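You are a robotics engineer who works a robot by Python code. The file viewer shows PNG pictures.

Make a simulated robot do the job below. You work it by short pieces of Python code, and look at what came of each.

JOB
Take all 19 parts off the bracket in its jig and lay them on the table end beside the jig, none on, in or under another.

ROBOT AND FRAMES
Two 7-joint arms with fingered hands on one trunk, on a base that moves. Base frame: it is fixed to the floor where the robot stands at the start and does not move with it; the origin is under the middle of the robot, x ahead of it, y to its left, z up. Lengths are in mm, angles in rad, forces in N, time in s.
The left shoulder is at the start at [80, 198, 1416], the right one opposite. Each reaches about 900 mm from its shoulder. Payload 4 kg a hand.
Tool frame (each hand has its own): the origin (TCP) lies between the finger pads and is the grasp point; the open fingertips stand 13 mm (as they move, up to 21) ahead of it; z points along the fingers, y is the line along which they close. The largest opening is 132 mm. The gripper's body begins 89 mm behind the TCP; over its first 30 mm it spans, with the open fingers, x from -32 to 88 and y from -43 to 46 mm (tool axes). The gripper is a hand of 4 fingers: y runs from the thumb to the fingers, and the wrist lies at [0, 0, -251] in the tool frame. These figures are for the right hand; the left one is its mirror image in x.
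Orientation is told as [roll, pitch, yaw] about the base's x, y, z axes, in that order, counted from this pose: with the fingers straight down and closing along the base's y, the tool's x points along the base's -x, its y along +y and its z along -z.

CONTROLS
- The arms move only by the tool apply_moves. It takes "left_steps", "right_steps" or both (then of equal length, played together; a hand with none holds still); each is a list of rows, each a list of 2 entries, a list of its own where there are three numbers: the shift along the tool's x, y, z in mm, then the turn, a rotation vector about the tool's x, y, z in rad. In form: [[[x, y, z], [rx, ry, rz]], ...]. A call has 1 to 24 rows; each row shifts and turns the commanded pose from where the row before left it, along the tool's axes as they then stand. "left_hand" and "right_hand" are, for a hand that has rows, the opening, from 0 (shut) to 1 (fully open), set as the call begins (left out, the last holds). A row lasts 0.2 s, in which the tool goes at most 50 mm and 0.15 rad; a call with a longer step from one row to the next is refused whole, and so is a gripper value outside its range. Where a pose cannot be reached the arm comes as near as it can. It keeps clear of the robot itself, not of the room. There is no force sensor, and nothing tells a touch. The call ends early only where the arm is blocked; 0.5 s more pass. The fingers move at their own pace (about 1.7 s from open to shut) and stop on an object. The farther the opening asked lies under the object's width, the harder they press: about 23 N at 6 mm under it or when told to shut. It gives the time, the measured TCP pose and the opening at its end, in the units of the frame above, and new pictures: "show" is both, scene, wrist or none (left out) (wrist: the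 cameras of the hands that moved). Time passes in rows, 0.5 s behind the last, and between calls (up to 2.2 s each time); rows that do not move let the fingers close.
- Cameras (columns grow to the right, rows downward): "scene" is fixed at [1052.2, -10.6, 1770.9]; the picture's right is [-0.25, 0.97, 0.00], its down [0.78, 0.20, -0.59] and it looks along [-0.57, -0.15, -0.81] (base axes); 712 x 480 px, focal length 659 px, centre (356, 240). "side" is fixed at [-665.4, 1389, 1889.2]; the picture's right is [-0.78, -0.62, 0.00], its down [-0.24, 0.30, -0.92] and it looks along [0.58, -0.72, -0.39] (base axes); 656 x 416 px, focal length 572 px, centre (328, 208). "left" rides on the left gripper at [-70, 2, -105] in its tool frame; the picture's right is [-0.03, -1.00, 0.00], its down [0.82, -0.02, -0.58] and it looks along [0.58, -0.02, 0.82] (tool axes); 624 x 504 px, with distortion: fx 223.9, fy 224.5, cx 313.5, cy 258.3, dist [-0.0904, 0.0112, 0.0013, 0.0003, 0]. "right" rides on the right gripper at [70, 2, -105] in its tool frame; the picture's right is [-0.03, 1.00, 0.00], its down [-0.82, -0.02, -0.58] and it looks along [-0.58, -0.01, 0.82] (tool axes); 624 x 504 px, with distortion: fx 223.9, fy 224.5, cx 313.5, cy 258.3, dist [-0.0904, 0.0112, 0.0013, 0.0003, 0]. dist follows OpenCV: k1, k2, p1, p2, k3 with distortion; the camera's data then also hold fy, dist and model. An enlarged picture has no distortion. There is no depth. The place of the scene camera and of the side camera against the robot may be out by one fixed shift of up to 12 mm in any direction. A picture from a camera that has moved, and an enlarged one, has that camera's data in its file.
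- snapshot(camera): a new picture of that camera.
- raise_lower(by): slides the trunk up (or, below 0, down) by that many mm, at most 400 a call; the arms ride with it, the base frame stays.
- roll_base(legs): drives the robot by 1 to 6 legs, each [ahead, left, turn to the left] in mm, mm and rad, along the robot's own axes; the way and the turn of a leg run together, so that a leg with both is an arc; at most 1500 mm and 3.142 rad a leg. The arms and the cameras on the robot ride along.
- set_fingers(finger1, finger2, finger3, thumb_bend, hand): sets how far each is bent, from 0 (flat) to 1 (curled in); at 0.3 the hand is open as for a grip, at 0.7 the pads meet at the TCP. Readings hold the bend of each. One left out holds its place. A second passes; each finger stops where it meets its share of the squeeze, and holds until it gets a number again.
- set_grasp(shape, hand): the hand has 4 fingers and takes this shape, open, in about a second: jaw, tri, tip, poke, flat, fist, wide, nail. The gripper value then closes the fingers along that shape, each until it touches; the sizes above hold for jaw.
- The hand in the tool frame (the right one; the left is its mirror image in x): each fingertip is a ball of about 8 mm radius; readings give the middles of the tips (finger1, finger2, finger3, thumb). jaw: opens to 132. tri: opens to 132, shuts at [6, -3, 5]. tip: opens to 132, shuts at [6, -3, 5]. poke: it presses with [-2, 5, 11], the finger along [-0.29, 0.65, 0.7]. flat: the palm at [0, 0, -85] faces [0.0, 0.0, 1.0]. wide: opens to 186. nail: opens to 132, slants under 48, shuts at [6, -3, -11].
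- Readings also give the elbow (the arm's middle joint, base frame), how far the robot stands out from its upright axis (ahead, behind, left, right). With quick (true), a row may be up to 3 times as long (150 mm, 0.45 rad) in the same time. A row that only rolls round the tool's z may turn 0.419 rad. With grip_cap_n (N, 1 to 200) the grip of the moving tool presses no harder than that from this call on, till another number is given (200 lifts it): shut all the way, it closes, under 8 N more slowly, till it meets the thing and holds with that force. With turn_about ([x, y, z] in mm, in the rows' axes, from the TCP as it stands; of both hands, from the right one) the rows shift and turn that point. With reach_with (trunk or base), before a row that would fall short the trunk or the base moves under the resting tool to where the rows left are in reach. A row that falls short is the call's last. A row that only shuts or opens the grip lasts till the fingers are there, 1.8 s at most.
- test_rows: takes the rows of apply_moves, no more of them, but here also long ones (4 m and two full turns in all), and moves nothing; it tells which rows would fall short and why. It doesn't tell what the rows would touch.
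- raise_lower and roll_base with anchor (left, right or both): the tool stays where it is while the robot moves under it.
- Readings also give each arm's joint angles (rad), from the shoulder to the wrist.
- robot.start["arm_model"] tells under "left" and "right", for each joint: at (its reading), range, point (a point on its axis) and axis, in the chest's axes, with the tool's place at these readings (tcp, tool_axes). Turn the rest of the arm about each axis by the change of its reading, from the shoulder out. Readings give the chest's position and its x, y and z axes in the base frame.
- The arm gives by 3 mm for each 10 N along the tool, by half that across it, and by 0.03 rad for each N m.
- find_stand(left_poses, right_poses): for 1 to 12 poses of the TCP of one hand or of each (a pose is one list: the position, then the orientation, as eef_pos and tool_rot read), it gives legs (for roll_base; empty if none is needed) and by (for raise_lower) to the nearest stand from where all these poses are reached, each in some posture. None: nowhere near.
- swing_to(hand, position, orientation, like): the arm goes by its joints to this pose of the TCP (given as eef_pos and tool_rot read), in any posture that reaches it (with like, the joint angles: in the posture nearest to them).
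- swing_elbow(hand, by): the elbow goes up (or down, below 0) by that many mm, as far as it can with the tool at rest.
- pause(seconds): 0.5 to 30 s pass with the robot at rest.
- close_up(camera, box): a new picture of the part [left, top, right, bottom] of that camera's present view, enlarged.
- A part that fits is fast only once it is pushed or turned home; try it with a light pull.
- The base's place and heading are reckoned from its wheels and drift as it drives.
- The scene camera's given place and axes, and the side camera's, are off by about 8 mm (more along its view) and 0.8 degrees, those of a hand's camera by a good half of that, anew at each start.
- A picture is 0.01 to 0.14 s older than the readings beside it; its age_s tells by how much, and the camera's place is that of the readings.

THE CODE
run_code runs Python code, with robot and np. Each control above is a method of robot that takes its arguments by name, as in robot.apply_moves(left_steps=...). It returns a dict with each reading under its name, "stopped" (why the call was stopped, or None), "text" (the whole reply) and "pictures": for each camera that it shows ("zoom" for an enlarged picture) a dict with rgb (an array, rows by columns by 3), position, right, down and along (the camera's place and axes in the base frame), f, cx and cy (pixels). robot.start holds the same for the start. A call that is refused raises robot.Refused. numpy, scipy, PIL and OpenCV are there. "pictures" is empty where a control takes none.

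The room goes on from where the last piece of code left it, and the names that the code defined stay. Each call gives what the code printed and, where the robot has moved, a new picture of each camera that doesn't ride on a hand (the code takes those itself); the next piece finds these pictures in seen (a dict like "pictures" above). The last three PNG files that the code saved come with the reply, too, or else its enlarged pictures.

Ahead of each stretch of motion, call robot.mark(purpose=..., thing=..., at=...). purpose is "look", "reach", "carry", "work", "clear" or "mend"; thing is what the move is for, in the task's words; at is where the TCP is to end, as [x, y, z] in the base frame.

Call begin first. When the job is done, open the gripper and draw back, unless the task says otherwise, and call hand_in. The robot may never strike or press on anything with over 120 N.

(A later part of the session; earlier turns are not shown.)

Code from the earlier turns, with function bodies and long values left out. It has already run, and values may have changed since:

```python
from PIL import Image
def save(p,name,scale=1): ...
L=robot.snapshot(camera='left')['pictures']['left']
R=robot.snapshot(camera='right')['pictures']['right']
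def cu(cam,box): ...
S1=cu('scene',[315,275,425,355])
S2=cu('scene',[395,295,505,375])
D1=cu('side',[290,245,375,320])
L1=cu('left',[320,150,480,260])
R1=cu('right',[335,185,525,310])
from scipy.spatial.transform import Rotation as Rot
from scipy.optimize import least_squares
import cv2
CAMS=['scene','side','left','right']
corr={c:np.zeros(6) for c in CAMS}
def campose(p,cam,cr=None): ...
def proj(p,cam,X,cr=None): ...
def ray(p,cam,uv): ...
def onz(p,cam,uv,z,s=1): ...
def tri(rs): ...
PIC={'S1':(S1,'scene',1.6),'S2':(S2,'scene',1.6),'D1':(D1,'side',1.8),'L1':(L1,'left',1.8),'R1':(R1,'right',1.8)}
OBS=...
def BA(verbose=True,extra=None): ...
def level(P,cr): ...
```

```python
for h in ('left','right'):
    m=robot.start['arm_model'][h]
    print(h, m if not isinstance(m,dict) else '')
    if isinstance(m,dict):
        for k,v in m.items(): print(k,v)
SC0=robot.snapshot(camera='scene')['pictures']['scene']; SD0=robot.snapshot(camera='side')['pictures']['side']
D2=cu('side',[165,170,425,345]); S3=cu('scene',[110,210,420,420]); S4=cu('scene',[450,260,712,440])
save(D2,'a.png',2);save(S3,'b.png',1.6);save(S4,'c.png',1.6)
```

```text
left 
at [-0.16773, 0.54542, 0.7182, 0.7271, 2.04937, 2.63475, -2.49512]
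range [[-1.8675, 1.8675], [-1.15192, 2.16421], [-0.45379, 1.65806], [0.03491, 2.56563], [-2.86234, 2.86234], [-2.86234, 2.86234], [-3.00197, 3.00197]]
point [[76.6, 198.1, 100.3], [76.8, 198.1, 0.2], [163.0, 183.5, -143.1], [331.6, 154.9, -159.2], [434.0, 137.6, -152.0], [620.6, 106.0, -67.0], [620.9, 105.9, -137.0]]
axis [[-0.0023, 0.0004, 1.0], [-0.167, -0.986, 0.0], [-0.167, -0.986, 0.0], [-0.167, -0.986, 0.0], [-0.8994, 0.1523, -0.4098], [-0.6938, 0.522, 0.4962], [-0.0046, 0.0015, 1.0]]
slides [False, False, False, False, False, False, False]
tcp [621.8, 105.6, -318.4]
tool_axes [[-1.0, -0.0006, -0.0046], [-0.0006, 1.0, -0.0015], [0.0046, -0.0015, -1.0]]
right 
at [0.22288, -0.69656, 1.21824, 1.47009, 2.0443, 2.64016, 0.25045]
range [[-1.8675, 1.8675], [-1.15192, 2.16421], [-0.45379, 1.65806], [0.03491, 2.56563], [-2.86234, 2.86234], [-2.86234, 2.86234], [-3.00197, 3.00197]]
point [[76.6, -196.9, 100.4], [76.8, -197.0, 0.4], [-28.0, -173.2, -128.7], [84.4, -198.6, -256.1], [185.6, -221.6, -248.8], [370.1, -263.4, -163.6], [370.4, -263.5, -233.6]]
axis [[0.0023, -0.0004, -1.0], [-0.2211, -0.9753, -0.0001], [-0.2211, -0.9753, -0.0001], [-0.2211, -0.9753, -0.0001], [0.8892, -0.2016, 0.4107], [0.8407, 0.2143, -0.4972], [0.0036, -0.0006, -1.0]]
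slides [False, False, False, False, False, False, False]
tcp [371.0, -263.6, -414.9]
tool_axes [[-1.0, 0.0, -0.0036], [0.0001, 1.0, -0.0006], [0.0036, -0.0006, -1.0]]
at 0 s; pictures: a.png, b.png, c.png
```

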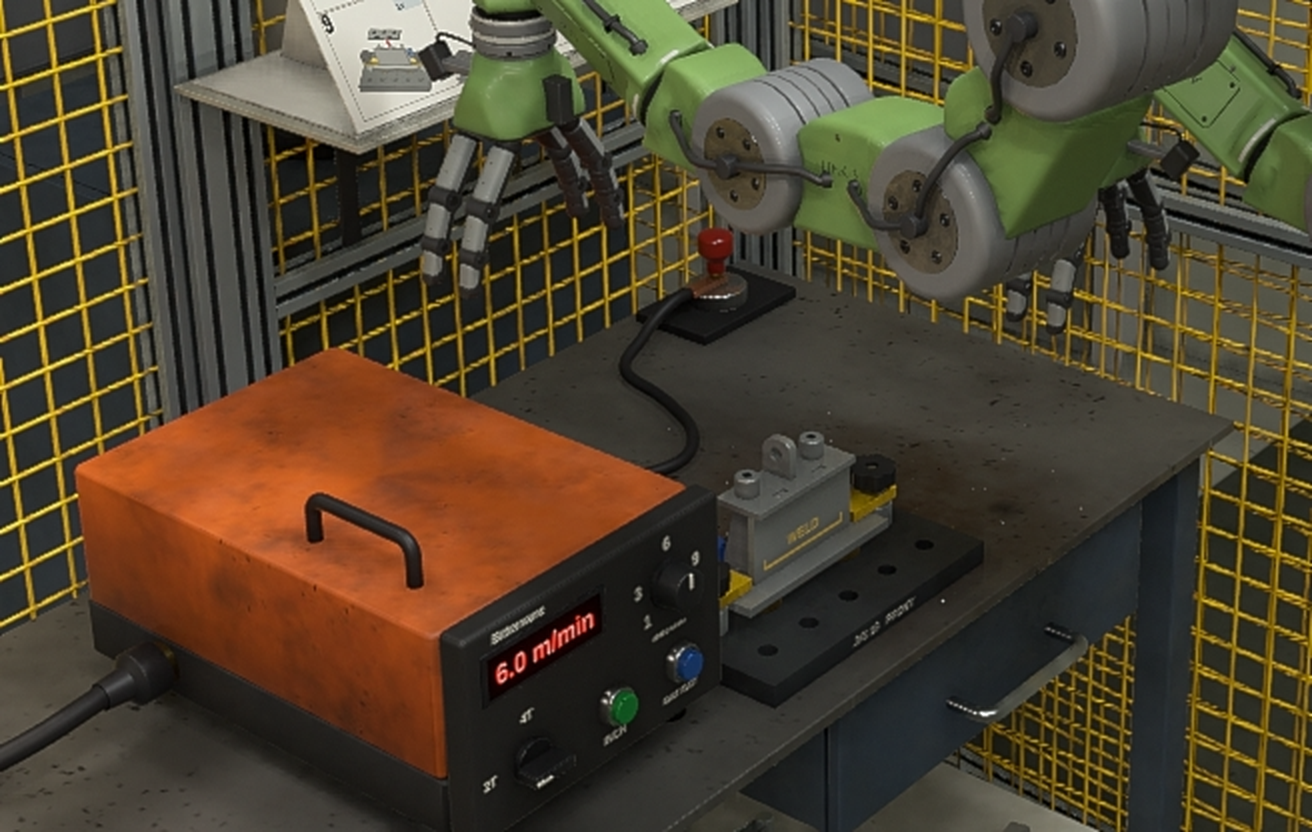

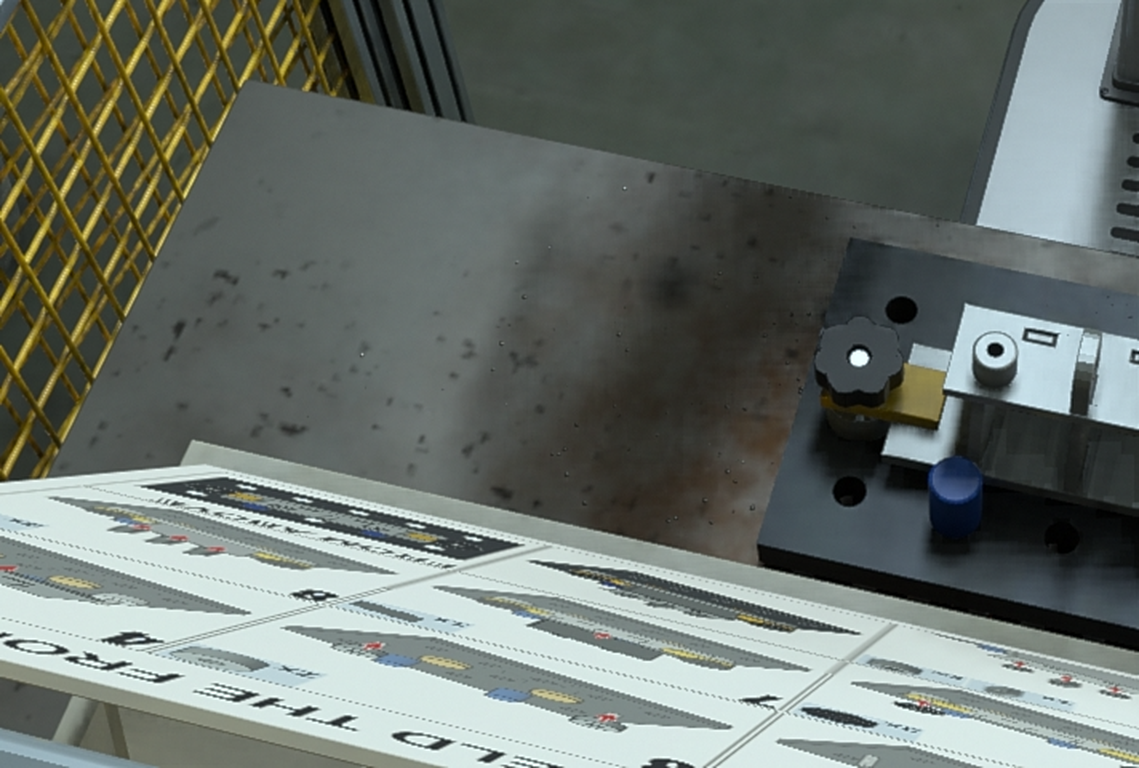

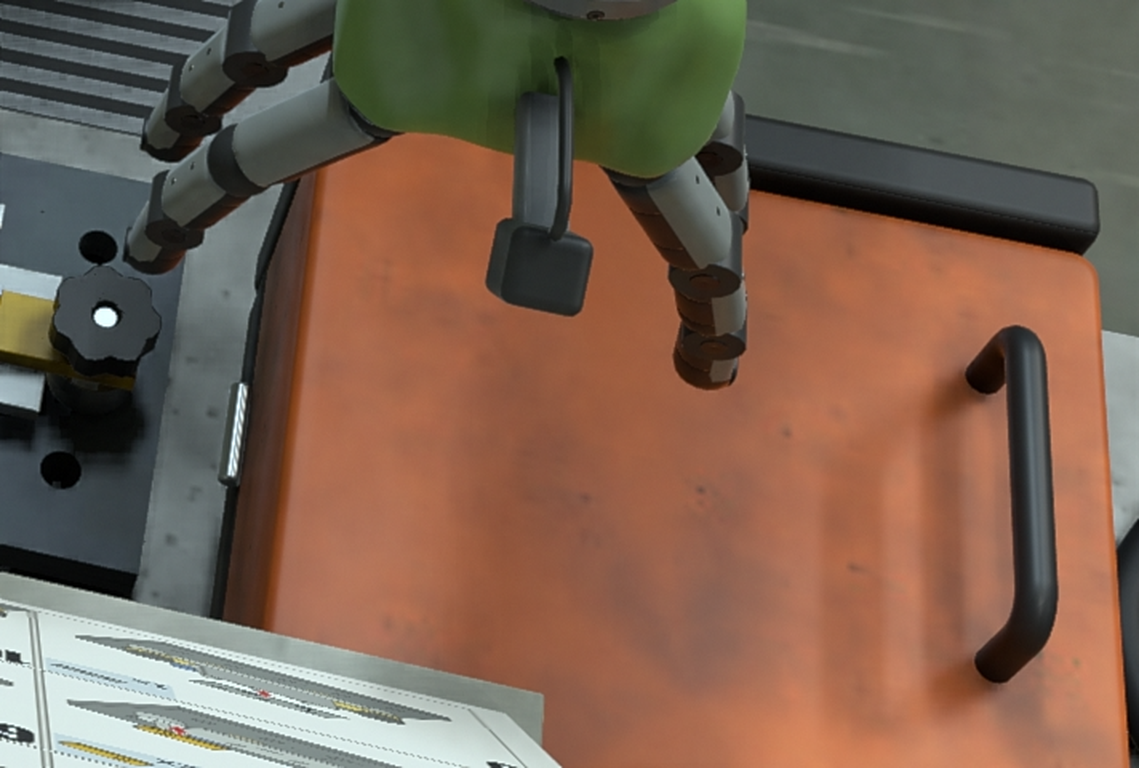

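```python
def T(*obs):
    rs=[ray(p,c,np.array(uv)/s) for p,c,s,uv in obs]; X=tri(rs)
    return X,[round(float(np.linalg.norm(np.cross(X-C,d))),1) for C,d in rs]
TZ=753.6
print('table corner',onz(S3,'scene',(245,80),TZ,1.6),onz(D2,'side',(1233,424),TZ,2),onz(S3,'scene',(52,472),TZ,1.6),onz(S3,'scene',(970,224),TZ,1.6),onz(D2,'side',(790,262),TZ,2))
print('welder front-left top',T((S4,'scene',1.6,(1092,260)),(D2,'side',2,(437,640))))
print('handle foot',T((S4,'scene',1.6,(985,380)),(D2,'side',2,(416,586))),T((S4,'scene',1.6,(995,667)),(D2,'side',2,(316,540))))
for z in (915,920,925):
  print(z,'welder right edge',onz(S4,'scene',(320,180),z,1.6),onz(S4,'scene',(272,625),z,1.6),onz(D2,'side',(686,486),z,2),onz(D2,'side',(335,348),z,2),onz(D2,'side',(716,492),z,2),onz(L,'left',(508,430),z,1.6),onz(L,'left',(528,10),z,1.6))
print('shelf corner',T((S4,'scene',1.6,(544,694)),(D2,'side',2,(357,143))))
Xs=T((S4,'scene',1.6,(544,694)),(D2,'side',2,(357,143)))[0]
print('shelf other',onz(S3,'scene',(192,440),Xs[2],1.6))
print('cable',[onz(L,'left',uv,TZ+5,1.6) for uv in [(710,20),(715,100),(765,146),(830,110),(900,10)]])
print('cable',[onz(R,'right',uv,TZ+5,1.6) for uv in [(460,592),(510,555),(540,522),(580,514),(612,540),(630,575),(675,588)]])
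print('earth plate',[onz(R,'right',uv,TZ,1.6) for uv in [(370,567),(447,567)]])
print('hinge',T((S2,'scene',1.6,(1058,530)),(L1,'left',1.8,(18,485))),T((S2,'scene',1.6,(1036,745)),(L1,'left',1.8,(25,335))))
Z1=cu('right',[80,170,260,470]);Z2=cu('right',[370,170,550,470]);save(Z1,'a.png',1.5);save(Z2,'b.png',1.5)
Z3=cu('side',[230,160,300,245]);save(Z3,'c.png',2)
```

```text
table corner [ 400.2 -546.5  753.6] [ 395.3 -540.7  753.6] [ 637.4 -544.3  753.6] [ 398.9 -152.1  753.6] [ 929.2 -567.4  753.6]
welder front-left top (array([484.7, 348.3, 932.8]), [1.1, 1.1])
handle foot (array([541.4, 311.6, 935.3]), [0.3, 0.3]) (array([641.4, 311.8, 935. ]), [0.2, 0.2])
915 welder right edge [503.9  95.5 915. ] [671.9  97.3 915. ] [512.9  66.3 915. ] [889.8  70.5 915. ] [489.7  59.4 915. ] [470.8  92.6 915. ] [779.8  92.3 915. ]
920 welder right edge [507.1  94.9 920. ] [674.1  96.7 920. ] [506.9  73.  920. ] [881.9  77.2 920. ] [483.8  66.2 920. ] [474.8  92.8 920. ] [778.3  92.6 920. ]
925 welder right edge [510.2  94.3 925. ] [676.3  96.1 925. ] [501.   79.7 925. ] [874.   83.9 925. ] [477.9  72.9 925. ] [478.7  93.1 925. ] [776.8  92.8 925. ]
shelf corner (array([ 773.9,  131.5, 1144. ]), [0.5, 0.5])
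shelf other [ 774.4 -305.6 1144. ]
cable [array([831.1, -83.4, 758.6]), array([ 769.6, -105.8,  758.6]), array([ 735.5, -173.1,  758.6]), array([ 775.4, -233. ,  758.6]), array([ 853.8, -262.7,  758.6])]
cable [array([ 957.2, -355.4,  758.6]), array([ 836.9, -260.4,  758.6]), array([ 751.5, -214.3,  758.6]), array([ 735. , -155.6,  758.6]), array([802.4, -96.6, 758.6]), array([910.9, -45.5, 758.6]), array([966.2,  53.6, 758.6])]
earth plate [array([ 880.8, -509.2,  753.6]), array([ 879.6, -370.9,  753.6])]
hinge (array([544. ,  85.4, 829.4]), [0.8, 0.8]) (array([584.9,  85.9, 832.9]), [0.8, 0.8])
at 0 s; pictures: a.png, b.png, c.png
```

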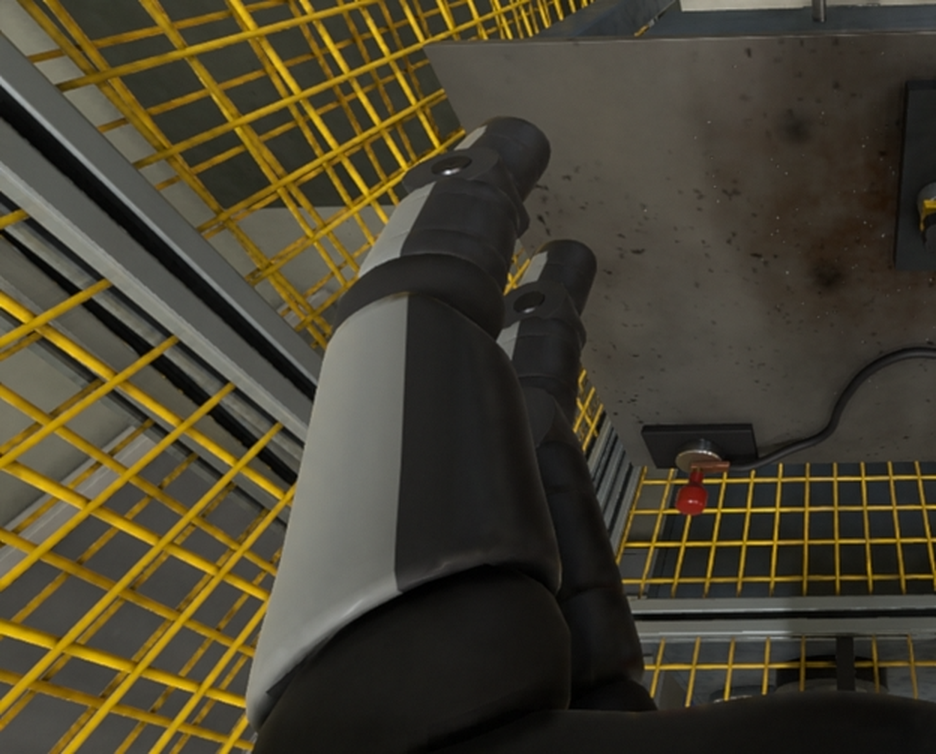

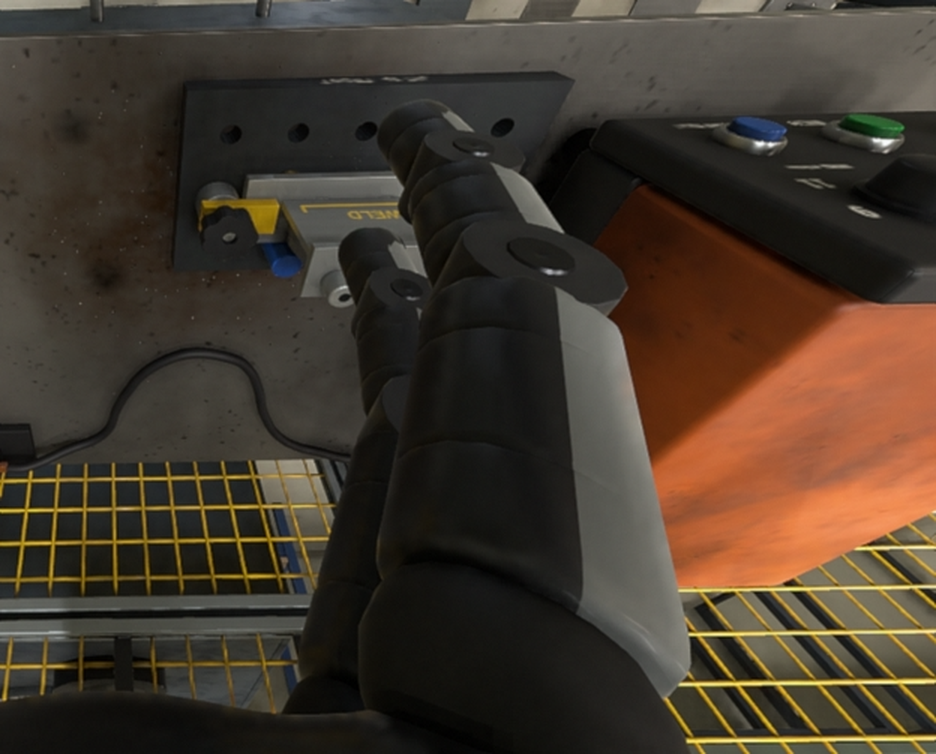

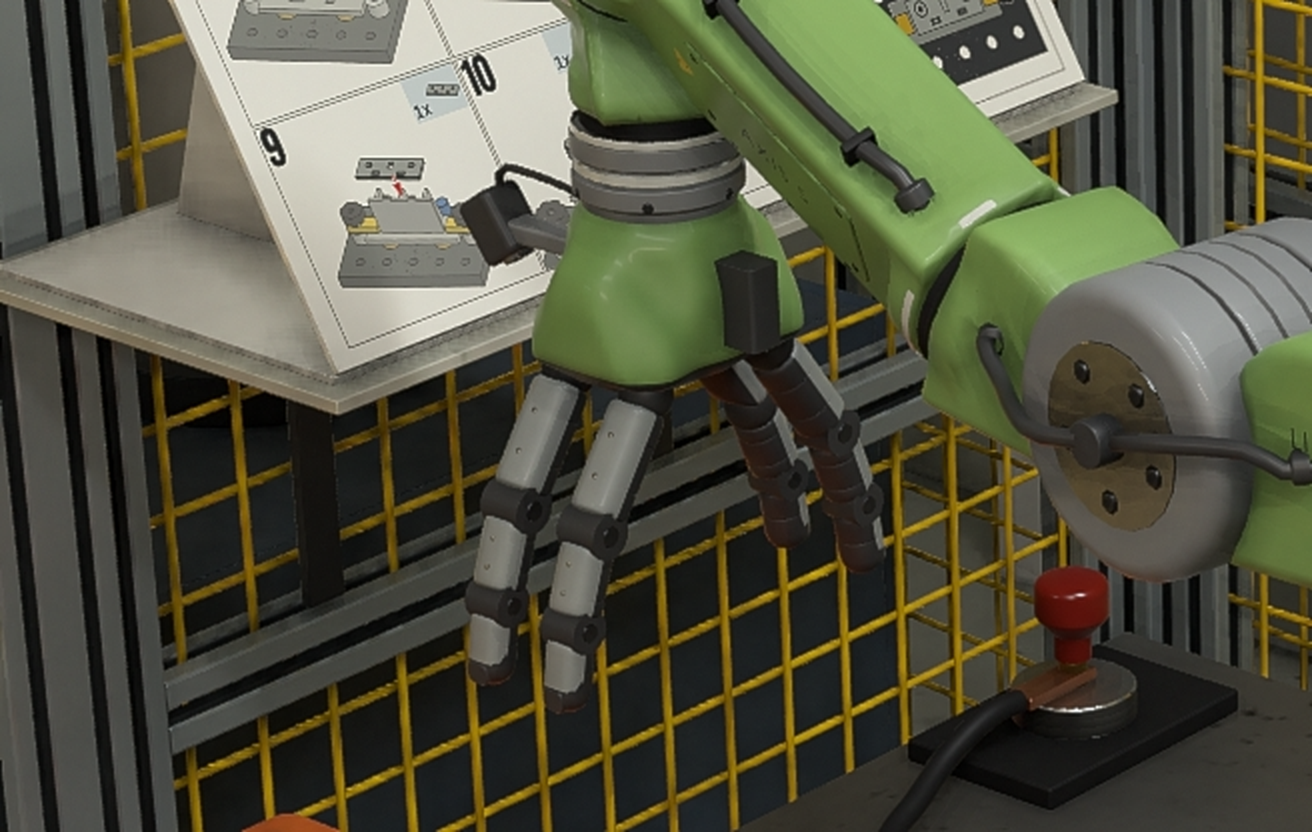

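```python
def plane(p,c,s,a,b):
    C,d1=ray(p,c,np.array(a)/s);_,d2=ray(p,c,np.array(b)/s);n=np.cross(d1,d2);return C,n/np.linalg.norm(n)
# fence rail: lines along x seen by scene and right cameras
C1,n1=plane(SC0,'scene',1,(163,108),(30,325)); C2,n2=plane(Z1,'right',1.5,(0,100),(300,425))
for x in (400,600):
    A=np.array([n1[1:],n2[1:]]);b=np.array([n1@C1-n1[0]*x,n2@C2-n2[0]*x]);print('rail',x,np.linalg.solve(A,b))
print('post foot',onz(R,'right',(365,90),0,1.6),onz(R,'right',(365,135),0,1.6),onz(R,'right',(385,135),0,1.6))
print('base front',onz(R,'right',(620,130),250,1.6),onz(R,'right',(620,133),100,1.6))
from PIL import ImageDraw
def box(x0,x1,y0,y1,z0,z1):
    L=[]
    for z in (z0,z1): L.append(np.array([[x0,y0,z],[x1,y0,z],[x1,y1,z],[x0,y1,z],[x0,y0,z]]))
    for x in (x0,x1):
        for y in (y0,y1): L.append(np.array([[x,y,z0],[x,y,z1]]))
    return L
def cyl(x,y,r,z0,z1):
    a=np.linspace(0,2*np.pi,37)
    return [np.c_[x+r*np.cos(a),y+r*np.sin(a),np.full(37,z)] for z in (z0,z1)]
def overlay(p,cam,lines,name,s=1.6,gamma=0.7,col=(255,0,0)):
    rgb=(255*(np.asarray(p['rgb'])/255.)**gamma).astype(np.uint8)
    im=Image.fromarray(rgb).resize((int(rgb.shape[1]*s),int(rgb.shape[0]*s)),Image.LANCZOS);d=ImageDraw.Draw(im)
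    for l in lines:
        l=np.asarray(l,float)
        if 'dist' in p and len(l)<10: l=np.concatenate([np.linspace(l[i],l[i+1],8) for i in range(len(l)-1)])
        uv=(proj(p,cam,l)+.5)*s-.5;d.line([tuple(u) for u in uv],fill=col,width=1)
    im.save(name)
YC=-70.3
M={'jig':box(432.3,602.3,YC-135,YC+135,753.6,773.4),'base':box(495.2,555.2,YC-87.5,YC+87.5,785.4,793.4),'top':box(507.2,551,YC-60,YC+60,852.5,858.5),
'bossR':cyl(536,YC-40,10,858.5,875.5),'bossL':cyl(536,YC+40,10,858.5,875.5),'knobR':cyl(525.2,YC-104.5,20,808,826),'knobL':cyl(525.2,YC+104.5,20,808,826),
'pinR':cyl(567.3,YC-50,11.5,773.4,808),'pinL':cyl(567.3,YC+50,11.5,773.4,808),'strapR':box(511.2,539.2,YC-119,YC-65,793.4,803.4),'strapL':box(511.2,539.2,YC+65,YC+119,793.4,803.4),
'spR':cyl(525.2,YC-104.5,15,773.4,793.4),'spL':cyl(525.2,YC+104.5,15,773.4,793.4),'lug':box(519,549,YC-4,YC+4,858.5,890),'web':box(511,517,YC-60,YC+60,793.4,852.5),'restR':cyl(517.3,YC-50,13,773.4,785.4),'restL':cyl(517.3,YC+50,13,773.4,785.4)}
allL=sum(M.values(),[])
overlay(S1,'scene',allL,'a.png',1.8);overlay(D1,'side',allL,'b.png',2);overlay(L1,'left',allL,'c.png',2)
```

```text
rail 400 [-607.2  910.3]
rail 600 [-591.5  935.5]
post foot [ 116.9 -587.8    0. ] [ 212.2 -605.7    0. ] [ 215.8 -554.1    0. ]
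base front [239.8 -27.5 250. ] [234.   14.5 100. ]
at 0 s; pictures: a.png, b.png, c.png
```

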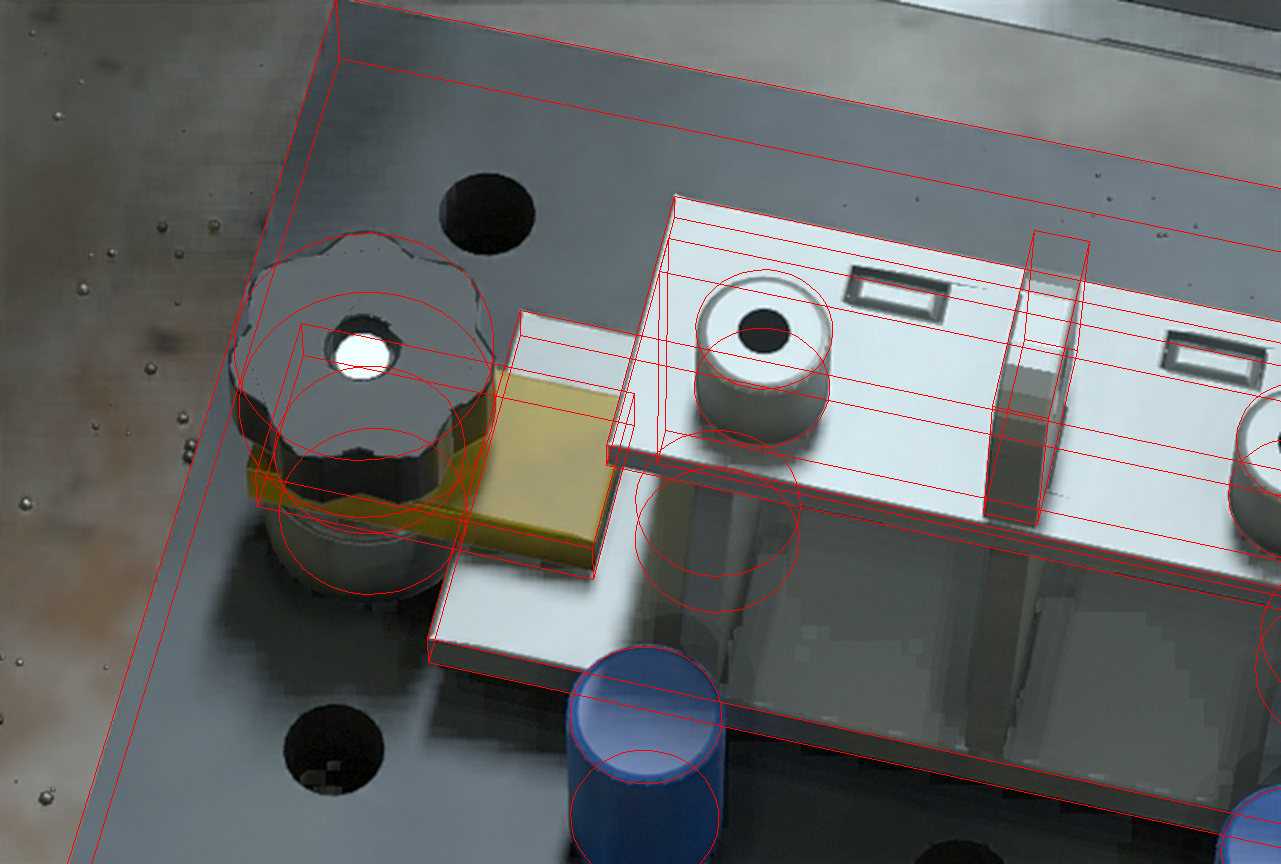

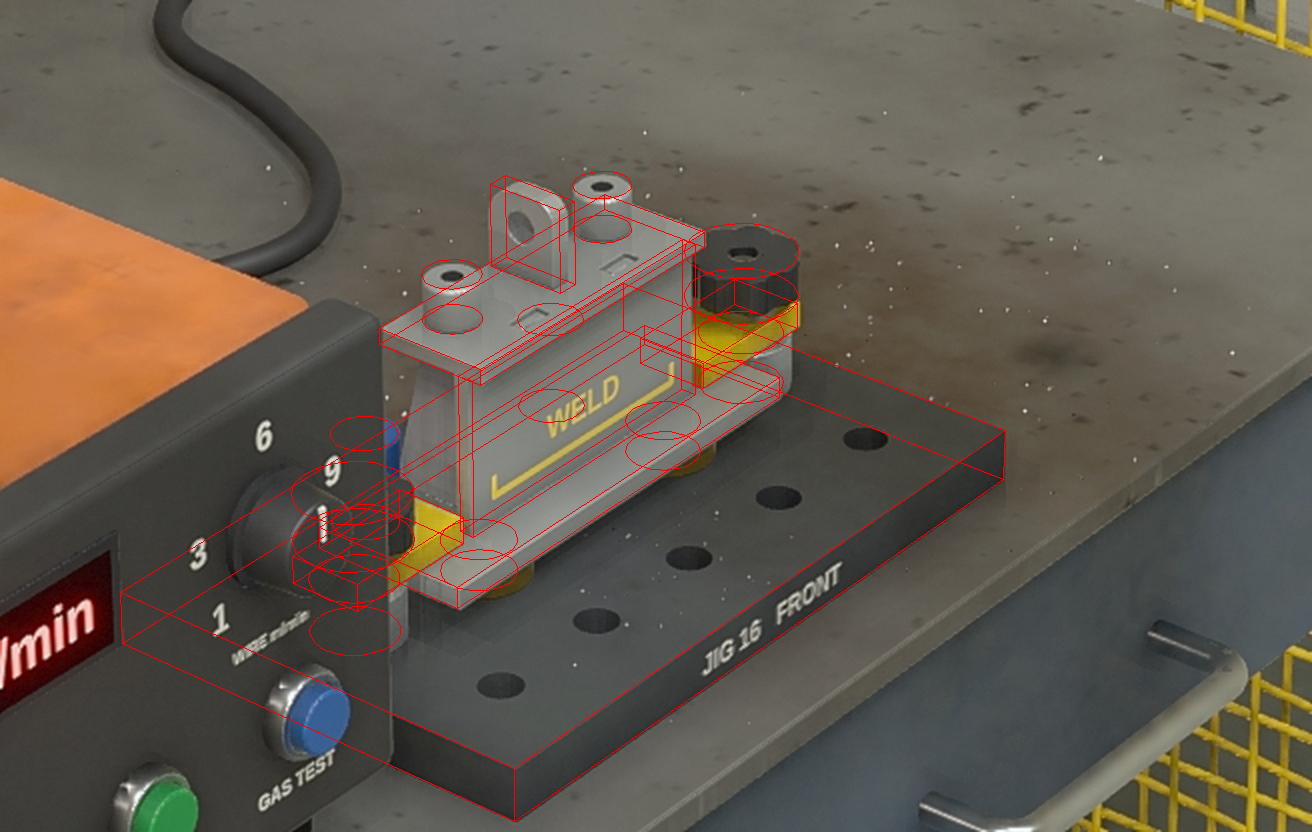

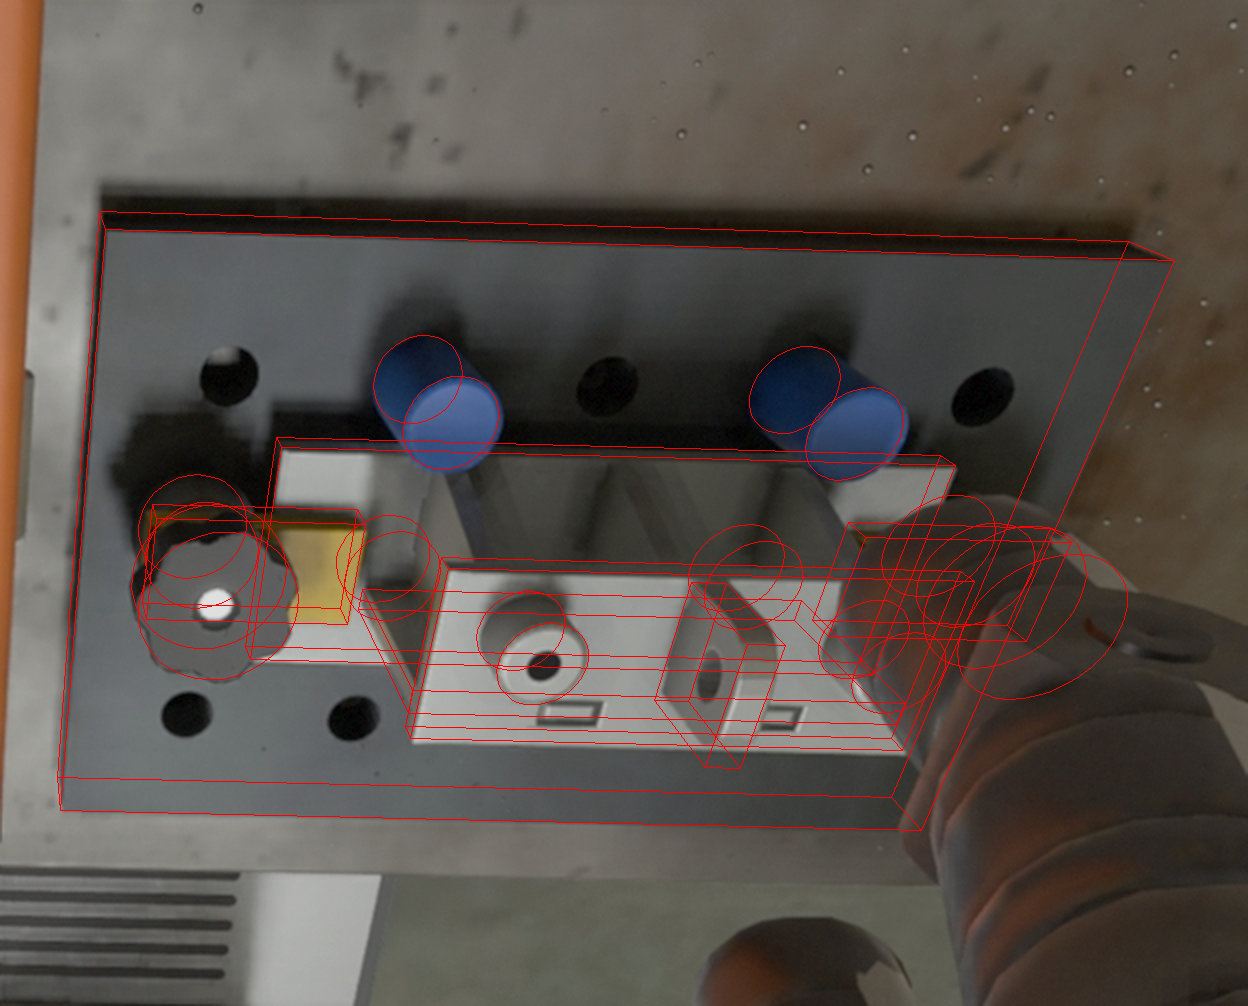

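```python
R0=np.diag([-1.,1,-1])
def RO(rpy): return Rot.from_euler('xyz',rpy).as_matrix()@R0
def rpy(Rm): return Rot.from_matrix(Rm@R0.T).as_euler('xyz')
def Rz(a): return Rot.from_rotvec([0,0,a]).as_matrix()
def Ry(a): return Rot.from_rotvec([0,a,0]).as_matrix()
def Rx(a): return Rot.from_rotvec([a,0,0]).as_matrix()
AM=robot.start['arm_model']
def fk(h,q,allp=False):
    m=AM[h];Rm=np.eye(3);t=np.zeros(3);pts=[]
    for i in range(7):
        a=np.array(m['axis'][i]);p=np.array(m['point'][i]);pts.append(Rm@p+t)
        Ri=Rot.from_rotvec(a/np.linalg.norm(a)*(q[i]-m['at'][i])).as_matrix()
        t=t+Rm@(p-Ri@p);Rm=Rm@Ri
    out=(Rm@np.array(m['tcp'])+t,Rm@np.array(m['tool_axes']).T)
    return out+(pts,) if allp else out
def ik(h,pos,Rm,cz,q0=None):
    rg=np.array(AM[h]['range']);q0=np.array(AM[h]['at'] if q0 is None else q0)
    tgt=np.array(pos)-np.array([3.7,-0.7,cz])
    def f(q):
        p,r=fk(h,q);return np.r_[p-tgt,300*Rot.from_matrix(r@Rm.T).as_rotvec(),0.3*(q-q0)]
    s=least_squares(f,np.clip(q0,rg[:,0]+.06,rg[:,1]-.06),bounds=(rg[:,0]+.05,rg[:,1]-.05))
    return s.x,np.linalg.norm(s.fun[:6])
V=lambda yaw: Rz(np.radians(yaw))@R0
def TL(a,yaw=0): return Rz(np.radians(yaw))@Ry(-np.radians(a))@V(90)
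tests={'hoverboss':([536,-110,935],V(90)),'liftrib':([535,-115,935],V(0)),'carry':([500,-300,915],V(90)),'knobL':([525,34,812],V(90)),'pinL':([567,-20,795],V(90)),
'near':([435,-240,765],V(90)),'nearhi':([435,-240,860],V(90)),'far1':([660,-290,760],V(90)),'far2':([620,-480,760],V(90)),'far3':([660,-420,760],V(90)),'tilt':([690,-290,785],TL(55)),'tilt2':([690,-480,785],TL(55,-20)),'tilt3':([600,-290,785],TL(55))}
for cz in (1290,1240,1200,1160):
    print(cz,{k:round(ik('right',p,r,cz)[1]) for k,(p,r) in tests.items()})
np.set_printoptions(precision=2)
for k,(p,r) in tests.items():
    q,e=ik('right',p,r,1225);print(k,q,round(e),'elbow',(fk('right',q,True)[2][3]+[3.7,-.7,1225]).round())
print(ik('left',[590,230,1050],V(0),1225),ik('left',[590,230,1090],V(0),1225))
np.set_printoptions(precision=1)
```

```text
1290 {'hoverboss': 0, 'liftrib': 0, 'carry': 0, 'knobL': 0, 'pinL': 0, 'near': 0, 'nearhi': 0, 'far1': 2, 'far2': 18, 'far3': 27, 'tilt': 44, 'tilt2': 30, 'tilt3': 52}
1240 {'hoverboss': 0, 'liftrib': 0, 'carry': 0, 'knobL': 0, 'pinL': 0, 'near': 0, 'nearhi': 0, 'far1': 0, 'far2': 3, 'far3': 11, 'tilt': 45, 'tilt2': 34, 'tilt3': 47}
1200 {'hoverboss': 0, 'liftrib': 0, 'carry': 6, 'knobL': 0, 'pinL': 0, 'near': 0, 'nearhi': 0, 'far1': 0, 'far2': 0, 'far3': 1, 'tilt': 39, 'tilt2': 29, 'tilt3': 40}
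1160 {'hoverboss': 14, 'liftrib': 16, 'carry': 31, 'knobL': 0, 'pinL': 0, 'near': 0, 'nearhi': 29, 'far1': 0, 'far2': 0, 'far3': 0, 'tilt': 32, 'tilt2': 23, 'tilt3': 32}
hoverboss [-0.19  0.02  1.52  0.47  2.    2.69 -0.95] 0 elbow [ 250. -165. 1089.]
liftrib [-0.18  0.02  1.46  0.57  1.89  2.81  0.5 ] 0 elbow [ 252. -167. 1078.]
carry [ 0.24 -0.19  1.61  0.59  2.01  2.68 -1.37] 0 elbow [ 216. -231. 1071.]
knobL [-0.48  0.2   0.85  0.8   2.26  2.37 -0.41] 0 elbow [ 257. -106. 1010.]
pinL [-0.35  0.3   0.74  0.76  2.33  2.26 -0.47] 0 elbow [ 280. -125. 1011.]
near [ 0.12 -0.52  1.21  1.13  2.29  2.31 -0.97] 0 elbow [ 133. -204.  973.]
nearhi [ 0.12 -0.63  1.61  0.98  2.09  2.59 -1.17] 0 elbow [ 142. -205. 1026.]
far1 [ 0.16  0.79  0.26  0.5   2.54  1.88 -0.76] 0 elbow [ 359. -242. 1054.]
far2 [ 0.48  1.11 -0.08  0.37  2.63  1.68 -0.99] 0 elbow [ 359. -343. 1097.]
far3 [ 0.37  1.23 -0.21  0.33  2.67  1.6  -0.84] 7 elbow [ 380. -313. 1114.]
tilt [ 0.11  0.32 -0.21  1.7   2.81  1.04 -0.31] 43 elbow [ 188. -210.  903.]
tilt2 [ 0.39  0.49 -0.21  1.45  2.81  0.91 -0.2 ] 32 elbow [ 228. -259.  925.]
tilt3 [ 0.13  0.07 -0.21  2.01  2.81  1.13 -0.37] 44 elbow [ 106. -201.  887.]
(array([ 0.06,  0.52,  1.47,  0.08,  1.89,  2.81, -2.89]), np.float64(9.72413415696285)) (array([ 0.06,  0.56,  1.48,  0.08,  1.89,  2.81, -2.89]), np.float64(31.75363960253867))
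at 0 s; pictures: none, as the robot has not moved
```

```python
np.set_printoptions(precision=2)
for cz in (1240,1210):
  for pos in ([690,-290,785],[690,-470,785],[600,-380,785]):
    for yaw in (30,0,-15,-30,-45,-60,-90):
        q,e=ik('right',pos,TL(55,yaw),cz)
        print(cz,pos,yaw,round(e),q,(fk('right',q,True)[2][3]+[3.7,-.7,cz]).round())
np.set_printoptions(precision=1)
```

```text
1240 [690, -290, 785] 30 143 [ 0.17  0.48 -0.21  1.72  2.81  1.65 -1.05] [ 235. -224.  939.]
1240 [690, -290, 785] 0 45 [ 0.1   0.32 -0.21  1.66  2.81  0.98 -0.27] [ 187. -209.  918.]
1240 [690, -290, 785] -15 0 [ 0.09 -0.08  0.63  1.07  2.72  0.79  0.06] [ 186. -208.  949.]
1240 [690, -290, 785] -30 0 [-0.02 -0.    0.61  1.    2.27  0.96  0.54] [ 206. -195.  955.]
1240 [690, -290, 785] -45 0 [-0.11  0.16  0.53  0.87  1.96  1.21  0.82] [ 242. -179.  968.]
1240 [690, -290, 785] -60 0 [-0.17  0.42  0.36  0.69  1.77  1.45  1.02] [ 291. -162.  994.]
1240 [690, -290, 785] -90 36 [-0.18  1.1  -0.21  0.33  1.68  1.73  1.43] [ 379. -143. 1087.]
1240 [690, -470, 785] 30 179 [ 0.53  0.73 -0.21  1.45  2.81  1.98 -1.57] [ 277. -312.  988.]
1240 [690, -470, 785] 0 107 [ 0.36  0.5  -0.21  1.49  2.81  1.1  -0.51] [ 233. -255.  942.]
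1240 [690, -470, 785] -15 50 [ 0.37  0.47 -0.21  1.43  2.81  0.89 -0.23] [ 226. -254.  938.]
1240 [690, -470, 785] -30 0 [0.37 0.15 0.52 0.9  2.74 0.73 0.07] [ 228. -255.  965.]
1240 [690, -470, 785] -45 0 [0.27 0.24 0.47 0.83 2.28 0.88 0.57] [ 251. -244.  974.]
1240 [690, -470, 785] -60 0 [0.18 0.44 0.34 0.69 1.97 1.11 0.9 ] [ 292. -237.  994.]
1240 [690, -470, 785] -90 32 [ 0.12  1.09 -0.21  0.33  1.72  1.44  1.39] [ 381. -233. 1085.]
1240 [600, -380, 785] 30 145 [ 0.54  0.48 -0.21  1.82  2.81  2.2  -1.66] [ 216. -278.  940.]
1240 [600, -380, 785] 0 81 [ 0.28  0.16 -0.21  1.93  2.81  1.2  -0.51] [ 134. -213.  905.]
1240 [600, -380, 785] -15 26 [ 0.3   0.12 -0.21  1.88  2.81  1.   -0.24] [ 120. -210.  903.]
1240 [600, -380, 785] -30 0 [ 0.23 -0.33  0.73  1.25  2.56  0.87  0.21] [ 123. -207.  941.]
1240 [600, -380, 785] -45 0 [ 0.1  -0.24  0.71  1.17  2.14  1.1   0.61] [ 149. -204.  944.]
1240 [600, -380, 785] -60 0 [ 0.01 -0.08  0.66  1.03  1.88  1.38  0.82] [ 191. -199.  953.]
1240 [600, -380, 785] -90 0 [-0.05  0.46  0.35  0.65  1.59  1.87  1.1 ] [ 301. -188. 1000.]
1210 [690, -290, 785] 30 133 [ 0.2   0.51 -0.21  1.77  2.81  1.77 -1.13] [ 244. -231.  915.]
1210 [690, -290, 785] 0 41 [ 0.12  0.33 -0.21  1.74  2.81  1.1  -0.35] [ 191. -211.  889.]
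1210 [690, -290, 785] -15 0 [ 0.09 -0.1   0.68  1.13  2.71  0.89  0.01] [ 185. -208.  923.]
1210 [690, -290, 785] -30 0 [-0.02 -0.03  0.67  1.05  2.28  1.04  0.45] [ 205. -195.  929.]
1210 [690, -290, 785] -45 0 [-0.11  0.13  0.6   0.92  1.98  1.28  0.72] [ 239. -180.  942.]
1210 [690, -290, 785] -60 0 [-0.17  0.37  0.45  0.75  1.77  1.52  0.92] [ 286. -163.  966.]
1210 [690, -290, 785] -90 26 [-0.18  1.14 -0.21  0.33  1.65  1.79  1.37] [ 385. -142. 1070.]
1210 [690, -470, 785] 30 168 [ 0.55  0.76 -0.21  1.47  2.81  2.06 -1.61] [ 281. -320.  965.]
1210 [690, -470, 785] 0 101 [ 0.38  0.52 -0.21  1.58  2.81  1.26 -0.6 ] [ 238. -261.  916.]
1210 [690, -470, 785] -15 47 [ 0.38  0.48 -0.21  1.53  2.81  1.02 -0.31] [ 227. -256.  910.]
1210 [690, -470, 785] -30 0 [0.37 0.12 0.58 0.96 2.74 0.83 0.01] [ 226. -255.  938.]
1210 [690, -470, 785] -45 0 [0.27 0.2  0.54 0.88 2.3  0.97 0.48] [ 249. -244.  947.]
1210 [690, -470, 785] -60 0 [0.18 0.38 0.43 0.75 1.99 1.18 0.79] [ 287. -236.  966.]
1210 [690, -470, 785] -90 22 [ 0.11  1.14 -0.21  0.33  1.71  1.49  1.34] [ 387. -233. 1068.]
1210 [600, -380, 785] 30 133 [ 0.56  0.51 -0.21  1.85  2.81  2.28 -1.7 ] [ 221. -285.  914.]
1210 [600, -380, 785] 0 74 [ 0.31  0.19 -0.21  2.01  2.81  1.35 -0.6 ] [ 143. -218.  877.]
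1210 [600, -380, 785] -15 22 [ 0.31  0.13 -0.21  1.97  2.81  1.12 -0.32] [ 124. -212.  874.]
1210 [600, -380, 785] -30 0 [ 0.23 -0.36  0.78  1.31  2.56  0.96  0.15] [ 123. -207.  914.]
1210 [600, -380, 785] -45 0 [ 0.1  -0.27  0.77  1.22  2.16  1.18  0.52] [ 149. -204.  918.]
1210 [600, -380, 785] -60 0 [ 0.01 -0.11  0.72  1.08  1.88  1.45  0.73] [ 190. -199.  927.]
1210 [600, -380, 785] -90 0 [-0.05  0.4   0.45  0.7   1.55  1.95  0.98] [ 296. -188.  972.]
at 0 s; pictures: none, as the robot has not moved
```

```python
from scipy.spatial.transform import Slerp
ST=dict(robot.start)
def meas(h='right'): return np.array(ST[h+'_eef_pos'],float),RO(ST[h+'_tool_rot'])
CMD={h:meas(h) for h in ('left','right')}
def upd(r,pr=True):
    global ST
    ST.update({k:v for k,v in r.items() if k not in('pictures',)})
    if pr:
        p,Rm=meas();c=CMD['right']
        print('t',r.get('time_s'),'stop',r.get('stopped'),'pos',p,'err',p-c[0],'rot err mrad',1000*Rot.from_matrix(Rm@c[1].T).as_rotvec(),'w',r.get('right_grip_width'),'chest z',ST['chest position'][2])
    return r
def plan(start,wps,wmax=0.135,acc=14.):
    """wps: (pos,R,speed mm/row,blend radius). returns poses, one per row"""
    Ps=[np.array(start[0],float)]+[np.array(w[0],float) for w in wps];Rs=[start[1]]
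    for w in wps:Rs.append(Rs[-1] if w[1] is None else w[1])
    n=len(wps);N=200
    u=np.linspace(0,n,n*N+1);X=np.array([np.interp(u,range(n+1),[p[k] for p in Ps]) for k in range(3)]).T
    for i in range(1,n):
        b=wps[i-1][3] if len(wps[i-1])>3 else 0
        la=np.linalg.norm(Ps[i]-Ps[i-1]);lb=np.linalg.norm(Ps[i+1]-Ps[i])
        if b>0 and la>1 and lb>1:
            ia=int(N*min(b/la,.5));ib=int(N*min(b/lb,.5));A=X[i*N-ia].copy();B=X[i*N+ib].copy()
            t=np.r_[np.linspace(0,.5,ia+1),np.linspace(.5,1,ib+1)[1:]][:,None]
            X[i*N-ia:i*N+ib+1]=(1-t)**2*A+2*t*(1-t)*Ps[i]+t*t*B
    sl=Slerp(range(n+1),Rot.from_matrix(Rs));RR=sl(u)
    ds=np.linalg.norm(np.diff(X,axis=0),axis=1)+1e-9;da=(RR[:-1].inv()*RR[1:]).magnitude()
    v=np.repeat([float(w[2]) for w in wps],N)
    v=np.minimum(v,np.where(da>1e-9,np.maximum(ds/np.maximum(da,1e-12)*wmax,5),99))
    v[0]=min(v[0],10);v[-1]=min(v[-1],8)
    for i in range(1,len(v)):v[i]=min(v[i],np.sqrt(v[i-1]**2+2*acc*ds[i]))
    for i in range(len(v)-2,-1,-1):v[i]=min(v[i],np.sqrt(v[i+1]**2+2*acc*ds[i]))
    t=np.r_[0,np.cumsum(np.maximum(ds/v,da/wmax))];k=max(1,int(np.ceil(t[-1]-1e-6)))
    uu=np.interp(np.linspace(0,t[-1],k+1)[1:],t,u)
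    return [(np.array([np.interp(a,u,X[:,j]) for j in range(3)]),sl(min(a,n)).as_matrix()) for a in uu]
def torows(start,poses):
    rows=[];p0,r0=start
    for p,r in poses:
        rows.append([[float(a) for a in r0.T@(p-p0)],[float(a) for a in Rot.from_matrix(r0.T@r).as_rotvec()]]);p0,r0=p,r
    return rows
ZERO=[[0,0,0],[0,0,0]]
def go(wps,hand=None,show='none',cap=None,test=False,hold=0,**kw):
    poses=plan(CMD['right'],wps,**kw)
    poses=poses+[poses[-1]]*hold
    rows=torows(CMD['right'],poses)
    if test: print(len(rows),'rows',robot.test_rows(right_steps=rows[:24])['text']);return
    while rows:
        k=len(rows) if len(rows)<=24 else min(24,len(rows)-3)
        a=dict(right_steps=rows[:k],show=show)
        if hand is not None:a['right_hand']=float(hand)
        if cap is not None:a['grip_cap_n']=cap
        r=robot.apply_moves(**a);CMD['right']=poses[k-1];rows=rows[k:];poses=poses[k:];print(k,'rows',end=' ');upd(r)
        if r['stopped']: print(r['text']);CMD['right']=meas();raise RuntimeError('stopped')
    return r
def grip(hand,cap=None,show='none'):
    a=dict(right_steps=[ZERO],right_hand=float(hand),show=show)
    if cap is not None:a['grip_cap_n']=cap
    r=upd(robot.apply_moves(**a));print('tips',ST['right_fingertips'],'bend',ST['right_bend']);return r
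pr=plan(CMD['right'],[([536,-112,1110],V(90),45)]);pl=plan(CMD['left'],[([585,235,1205],V(0),18)])
print(len(pr),len(pl))
print(robot.test_rows(right_steps=torows(CMD['right'],pr))['text']);print(robot.test_rows(left_steps=torows(CMD['left'],pl))['text'])
```

```text
13 11
every row is in reach
right fingertips at the last pose, as now bent (base frame): [[462.0, -130.0, 1107.0], [462.0, -94.0, 1106.0], [610.0, -94.0, 1107.0], [610.0, -130.0, 1107.0]]
every row is in reach
left fingertips at the last pose, as now bent (base frame): [[601.0, 310.0, 1201.0], [565.0, 310.0, 1201.0], [565.0, 162.0, 1201.0], [601.0, 162.0, 1201.0]]
at 0 s; pictures: scene, side
```

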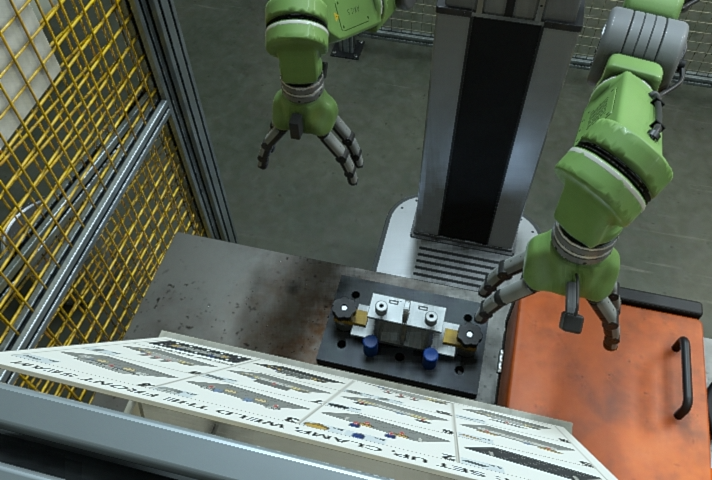

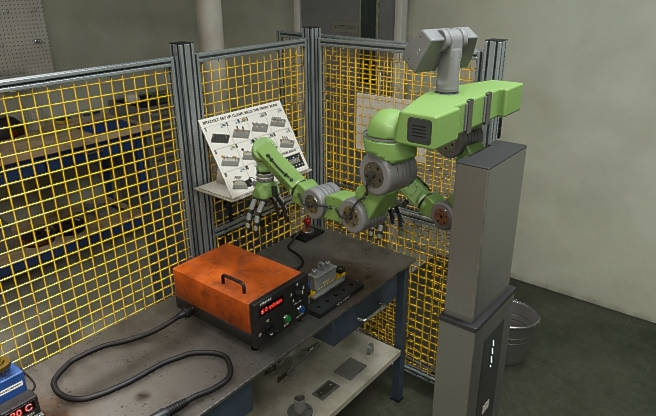

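```python
robot.mark(purpose='reach',thing='right boss on the bracket',at=[536,-112,930])
r=upd(robot.set_grasp(shape='tip',hand='right'));print(ST['right_fingertips'],ST['right_bend'])
pr=plan(CMD['right'],[([536,-112,1110],V(90),45)]);pl=plan(CMD['left'],[([578,215,1208],V(0),14)])
pl=pl+[pl[-1]]*(len(pr)-len(pl));print(len(pr),len(pl))
r=robot.apply_moves(right_steps=torows(CMD['right'],pr),left_steps=torows(CMD['left'],pl),right_hand=0.3,show='wrist')
CMD['right']=pr[-1];CMD['left']=pl[-1];upd(r);print(r['text'])
R2=cu('right',[200,150,430,340])
save(r['pictures']['right'],'a.png',1.6);save(R2,'b.png',1.8);R2f=r['pictures']['right']
```

```text
t 0.9 stop None pos [ 374.5 -263.   997.6] err [-0.2  0.3  0.3] rot err mrad [0. 0. 0.] w 131.7 chest z 1414.9
[[17.2, 74.4, 5.0], [-18.6, 74.1, 5.6], [-18.4, -73.9, 3.7], [17.4, -73.6, 5.0]] [0.3, 0.3, 0.3, 0.3]
13 13
t 4.6 stop None pos [ 537.1 -114.3 1110.9] err [ 1.1 -2.3  0.9] rot err mrad [-2.  -1.   1.2] w 40.2 chest z 1433.4
time_s: 4.6
left_eef_pos: [577.0, 214.7, 1209.9]
left_tool_rot: [-0.002, 0.0, 0.001]
left_grip_width: 131.8
left_shape: jaw
left_bend: [0.3, 0.3, 0.3, 0.3]
left_fingertips: [[-17.5, 74.1, 4.5], [18.5, 74.3, 5.5], [17.4, -73.8, 4.3], [-18.0, -75.2, 5.0]]
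left_joint angles: [0.035, 0.325, 1.548, 0.161, 1.946, 2.752, -2.801]
left_elbow: [283.0, 204.6, 1356.7]
right_eef_pos: [537.1, -114.3, 1110.9]
right_tool_rot: [-0.001, 0.002, 1.572]
right_grip_width: 40.2
right_shape: tip
right_bend: [0.58, 0.58, 0.58, 0.58]
right_fingertips: [[17.7, 27.7, 5.3], [-17.5, 27.8, 5.4], [-18.2, -27.9, 4.6], [17.8, -27.5, 4.9]]
right_joint angles: [-0.185, -0.033, 1.459, 0.552, 2.075, 2.601, -0.88]
right_elbow: [244.5, -164.8, 1279.0]
left joints allow a turn about the tool's z of: [0.175, -5.76]
right joints allow a turn about the tool's z of: [4.014, -2.094]
trunk travel left (down, up): [-825.0, 15.0]
robot x, y, heading: [-1.0, -2.0, -0.001]
stands out: [671.0, 275.0, 298.0, 276.0]
chest position: [4.6, -0.3, 1433.4]
chest axes: [[1.0, 0.0, -0.0028], [0.0, 1.0, -0.0004], [0.0028, 0.0004, 1.0]]
at 5 s; pictures: scene, side, a.png, b.png
```

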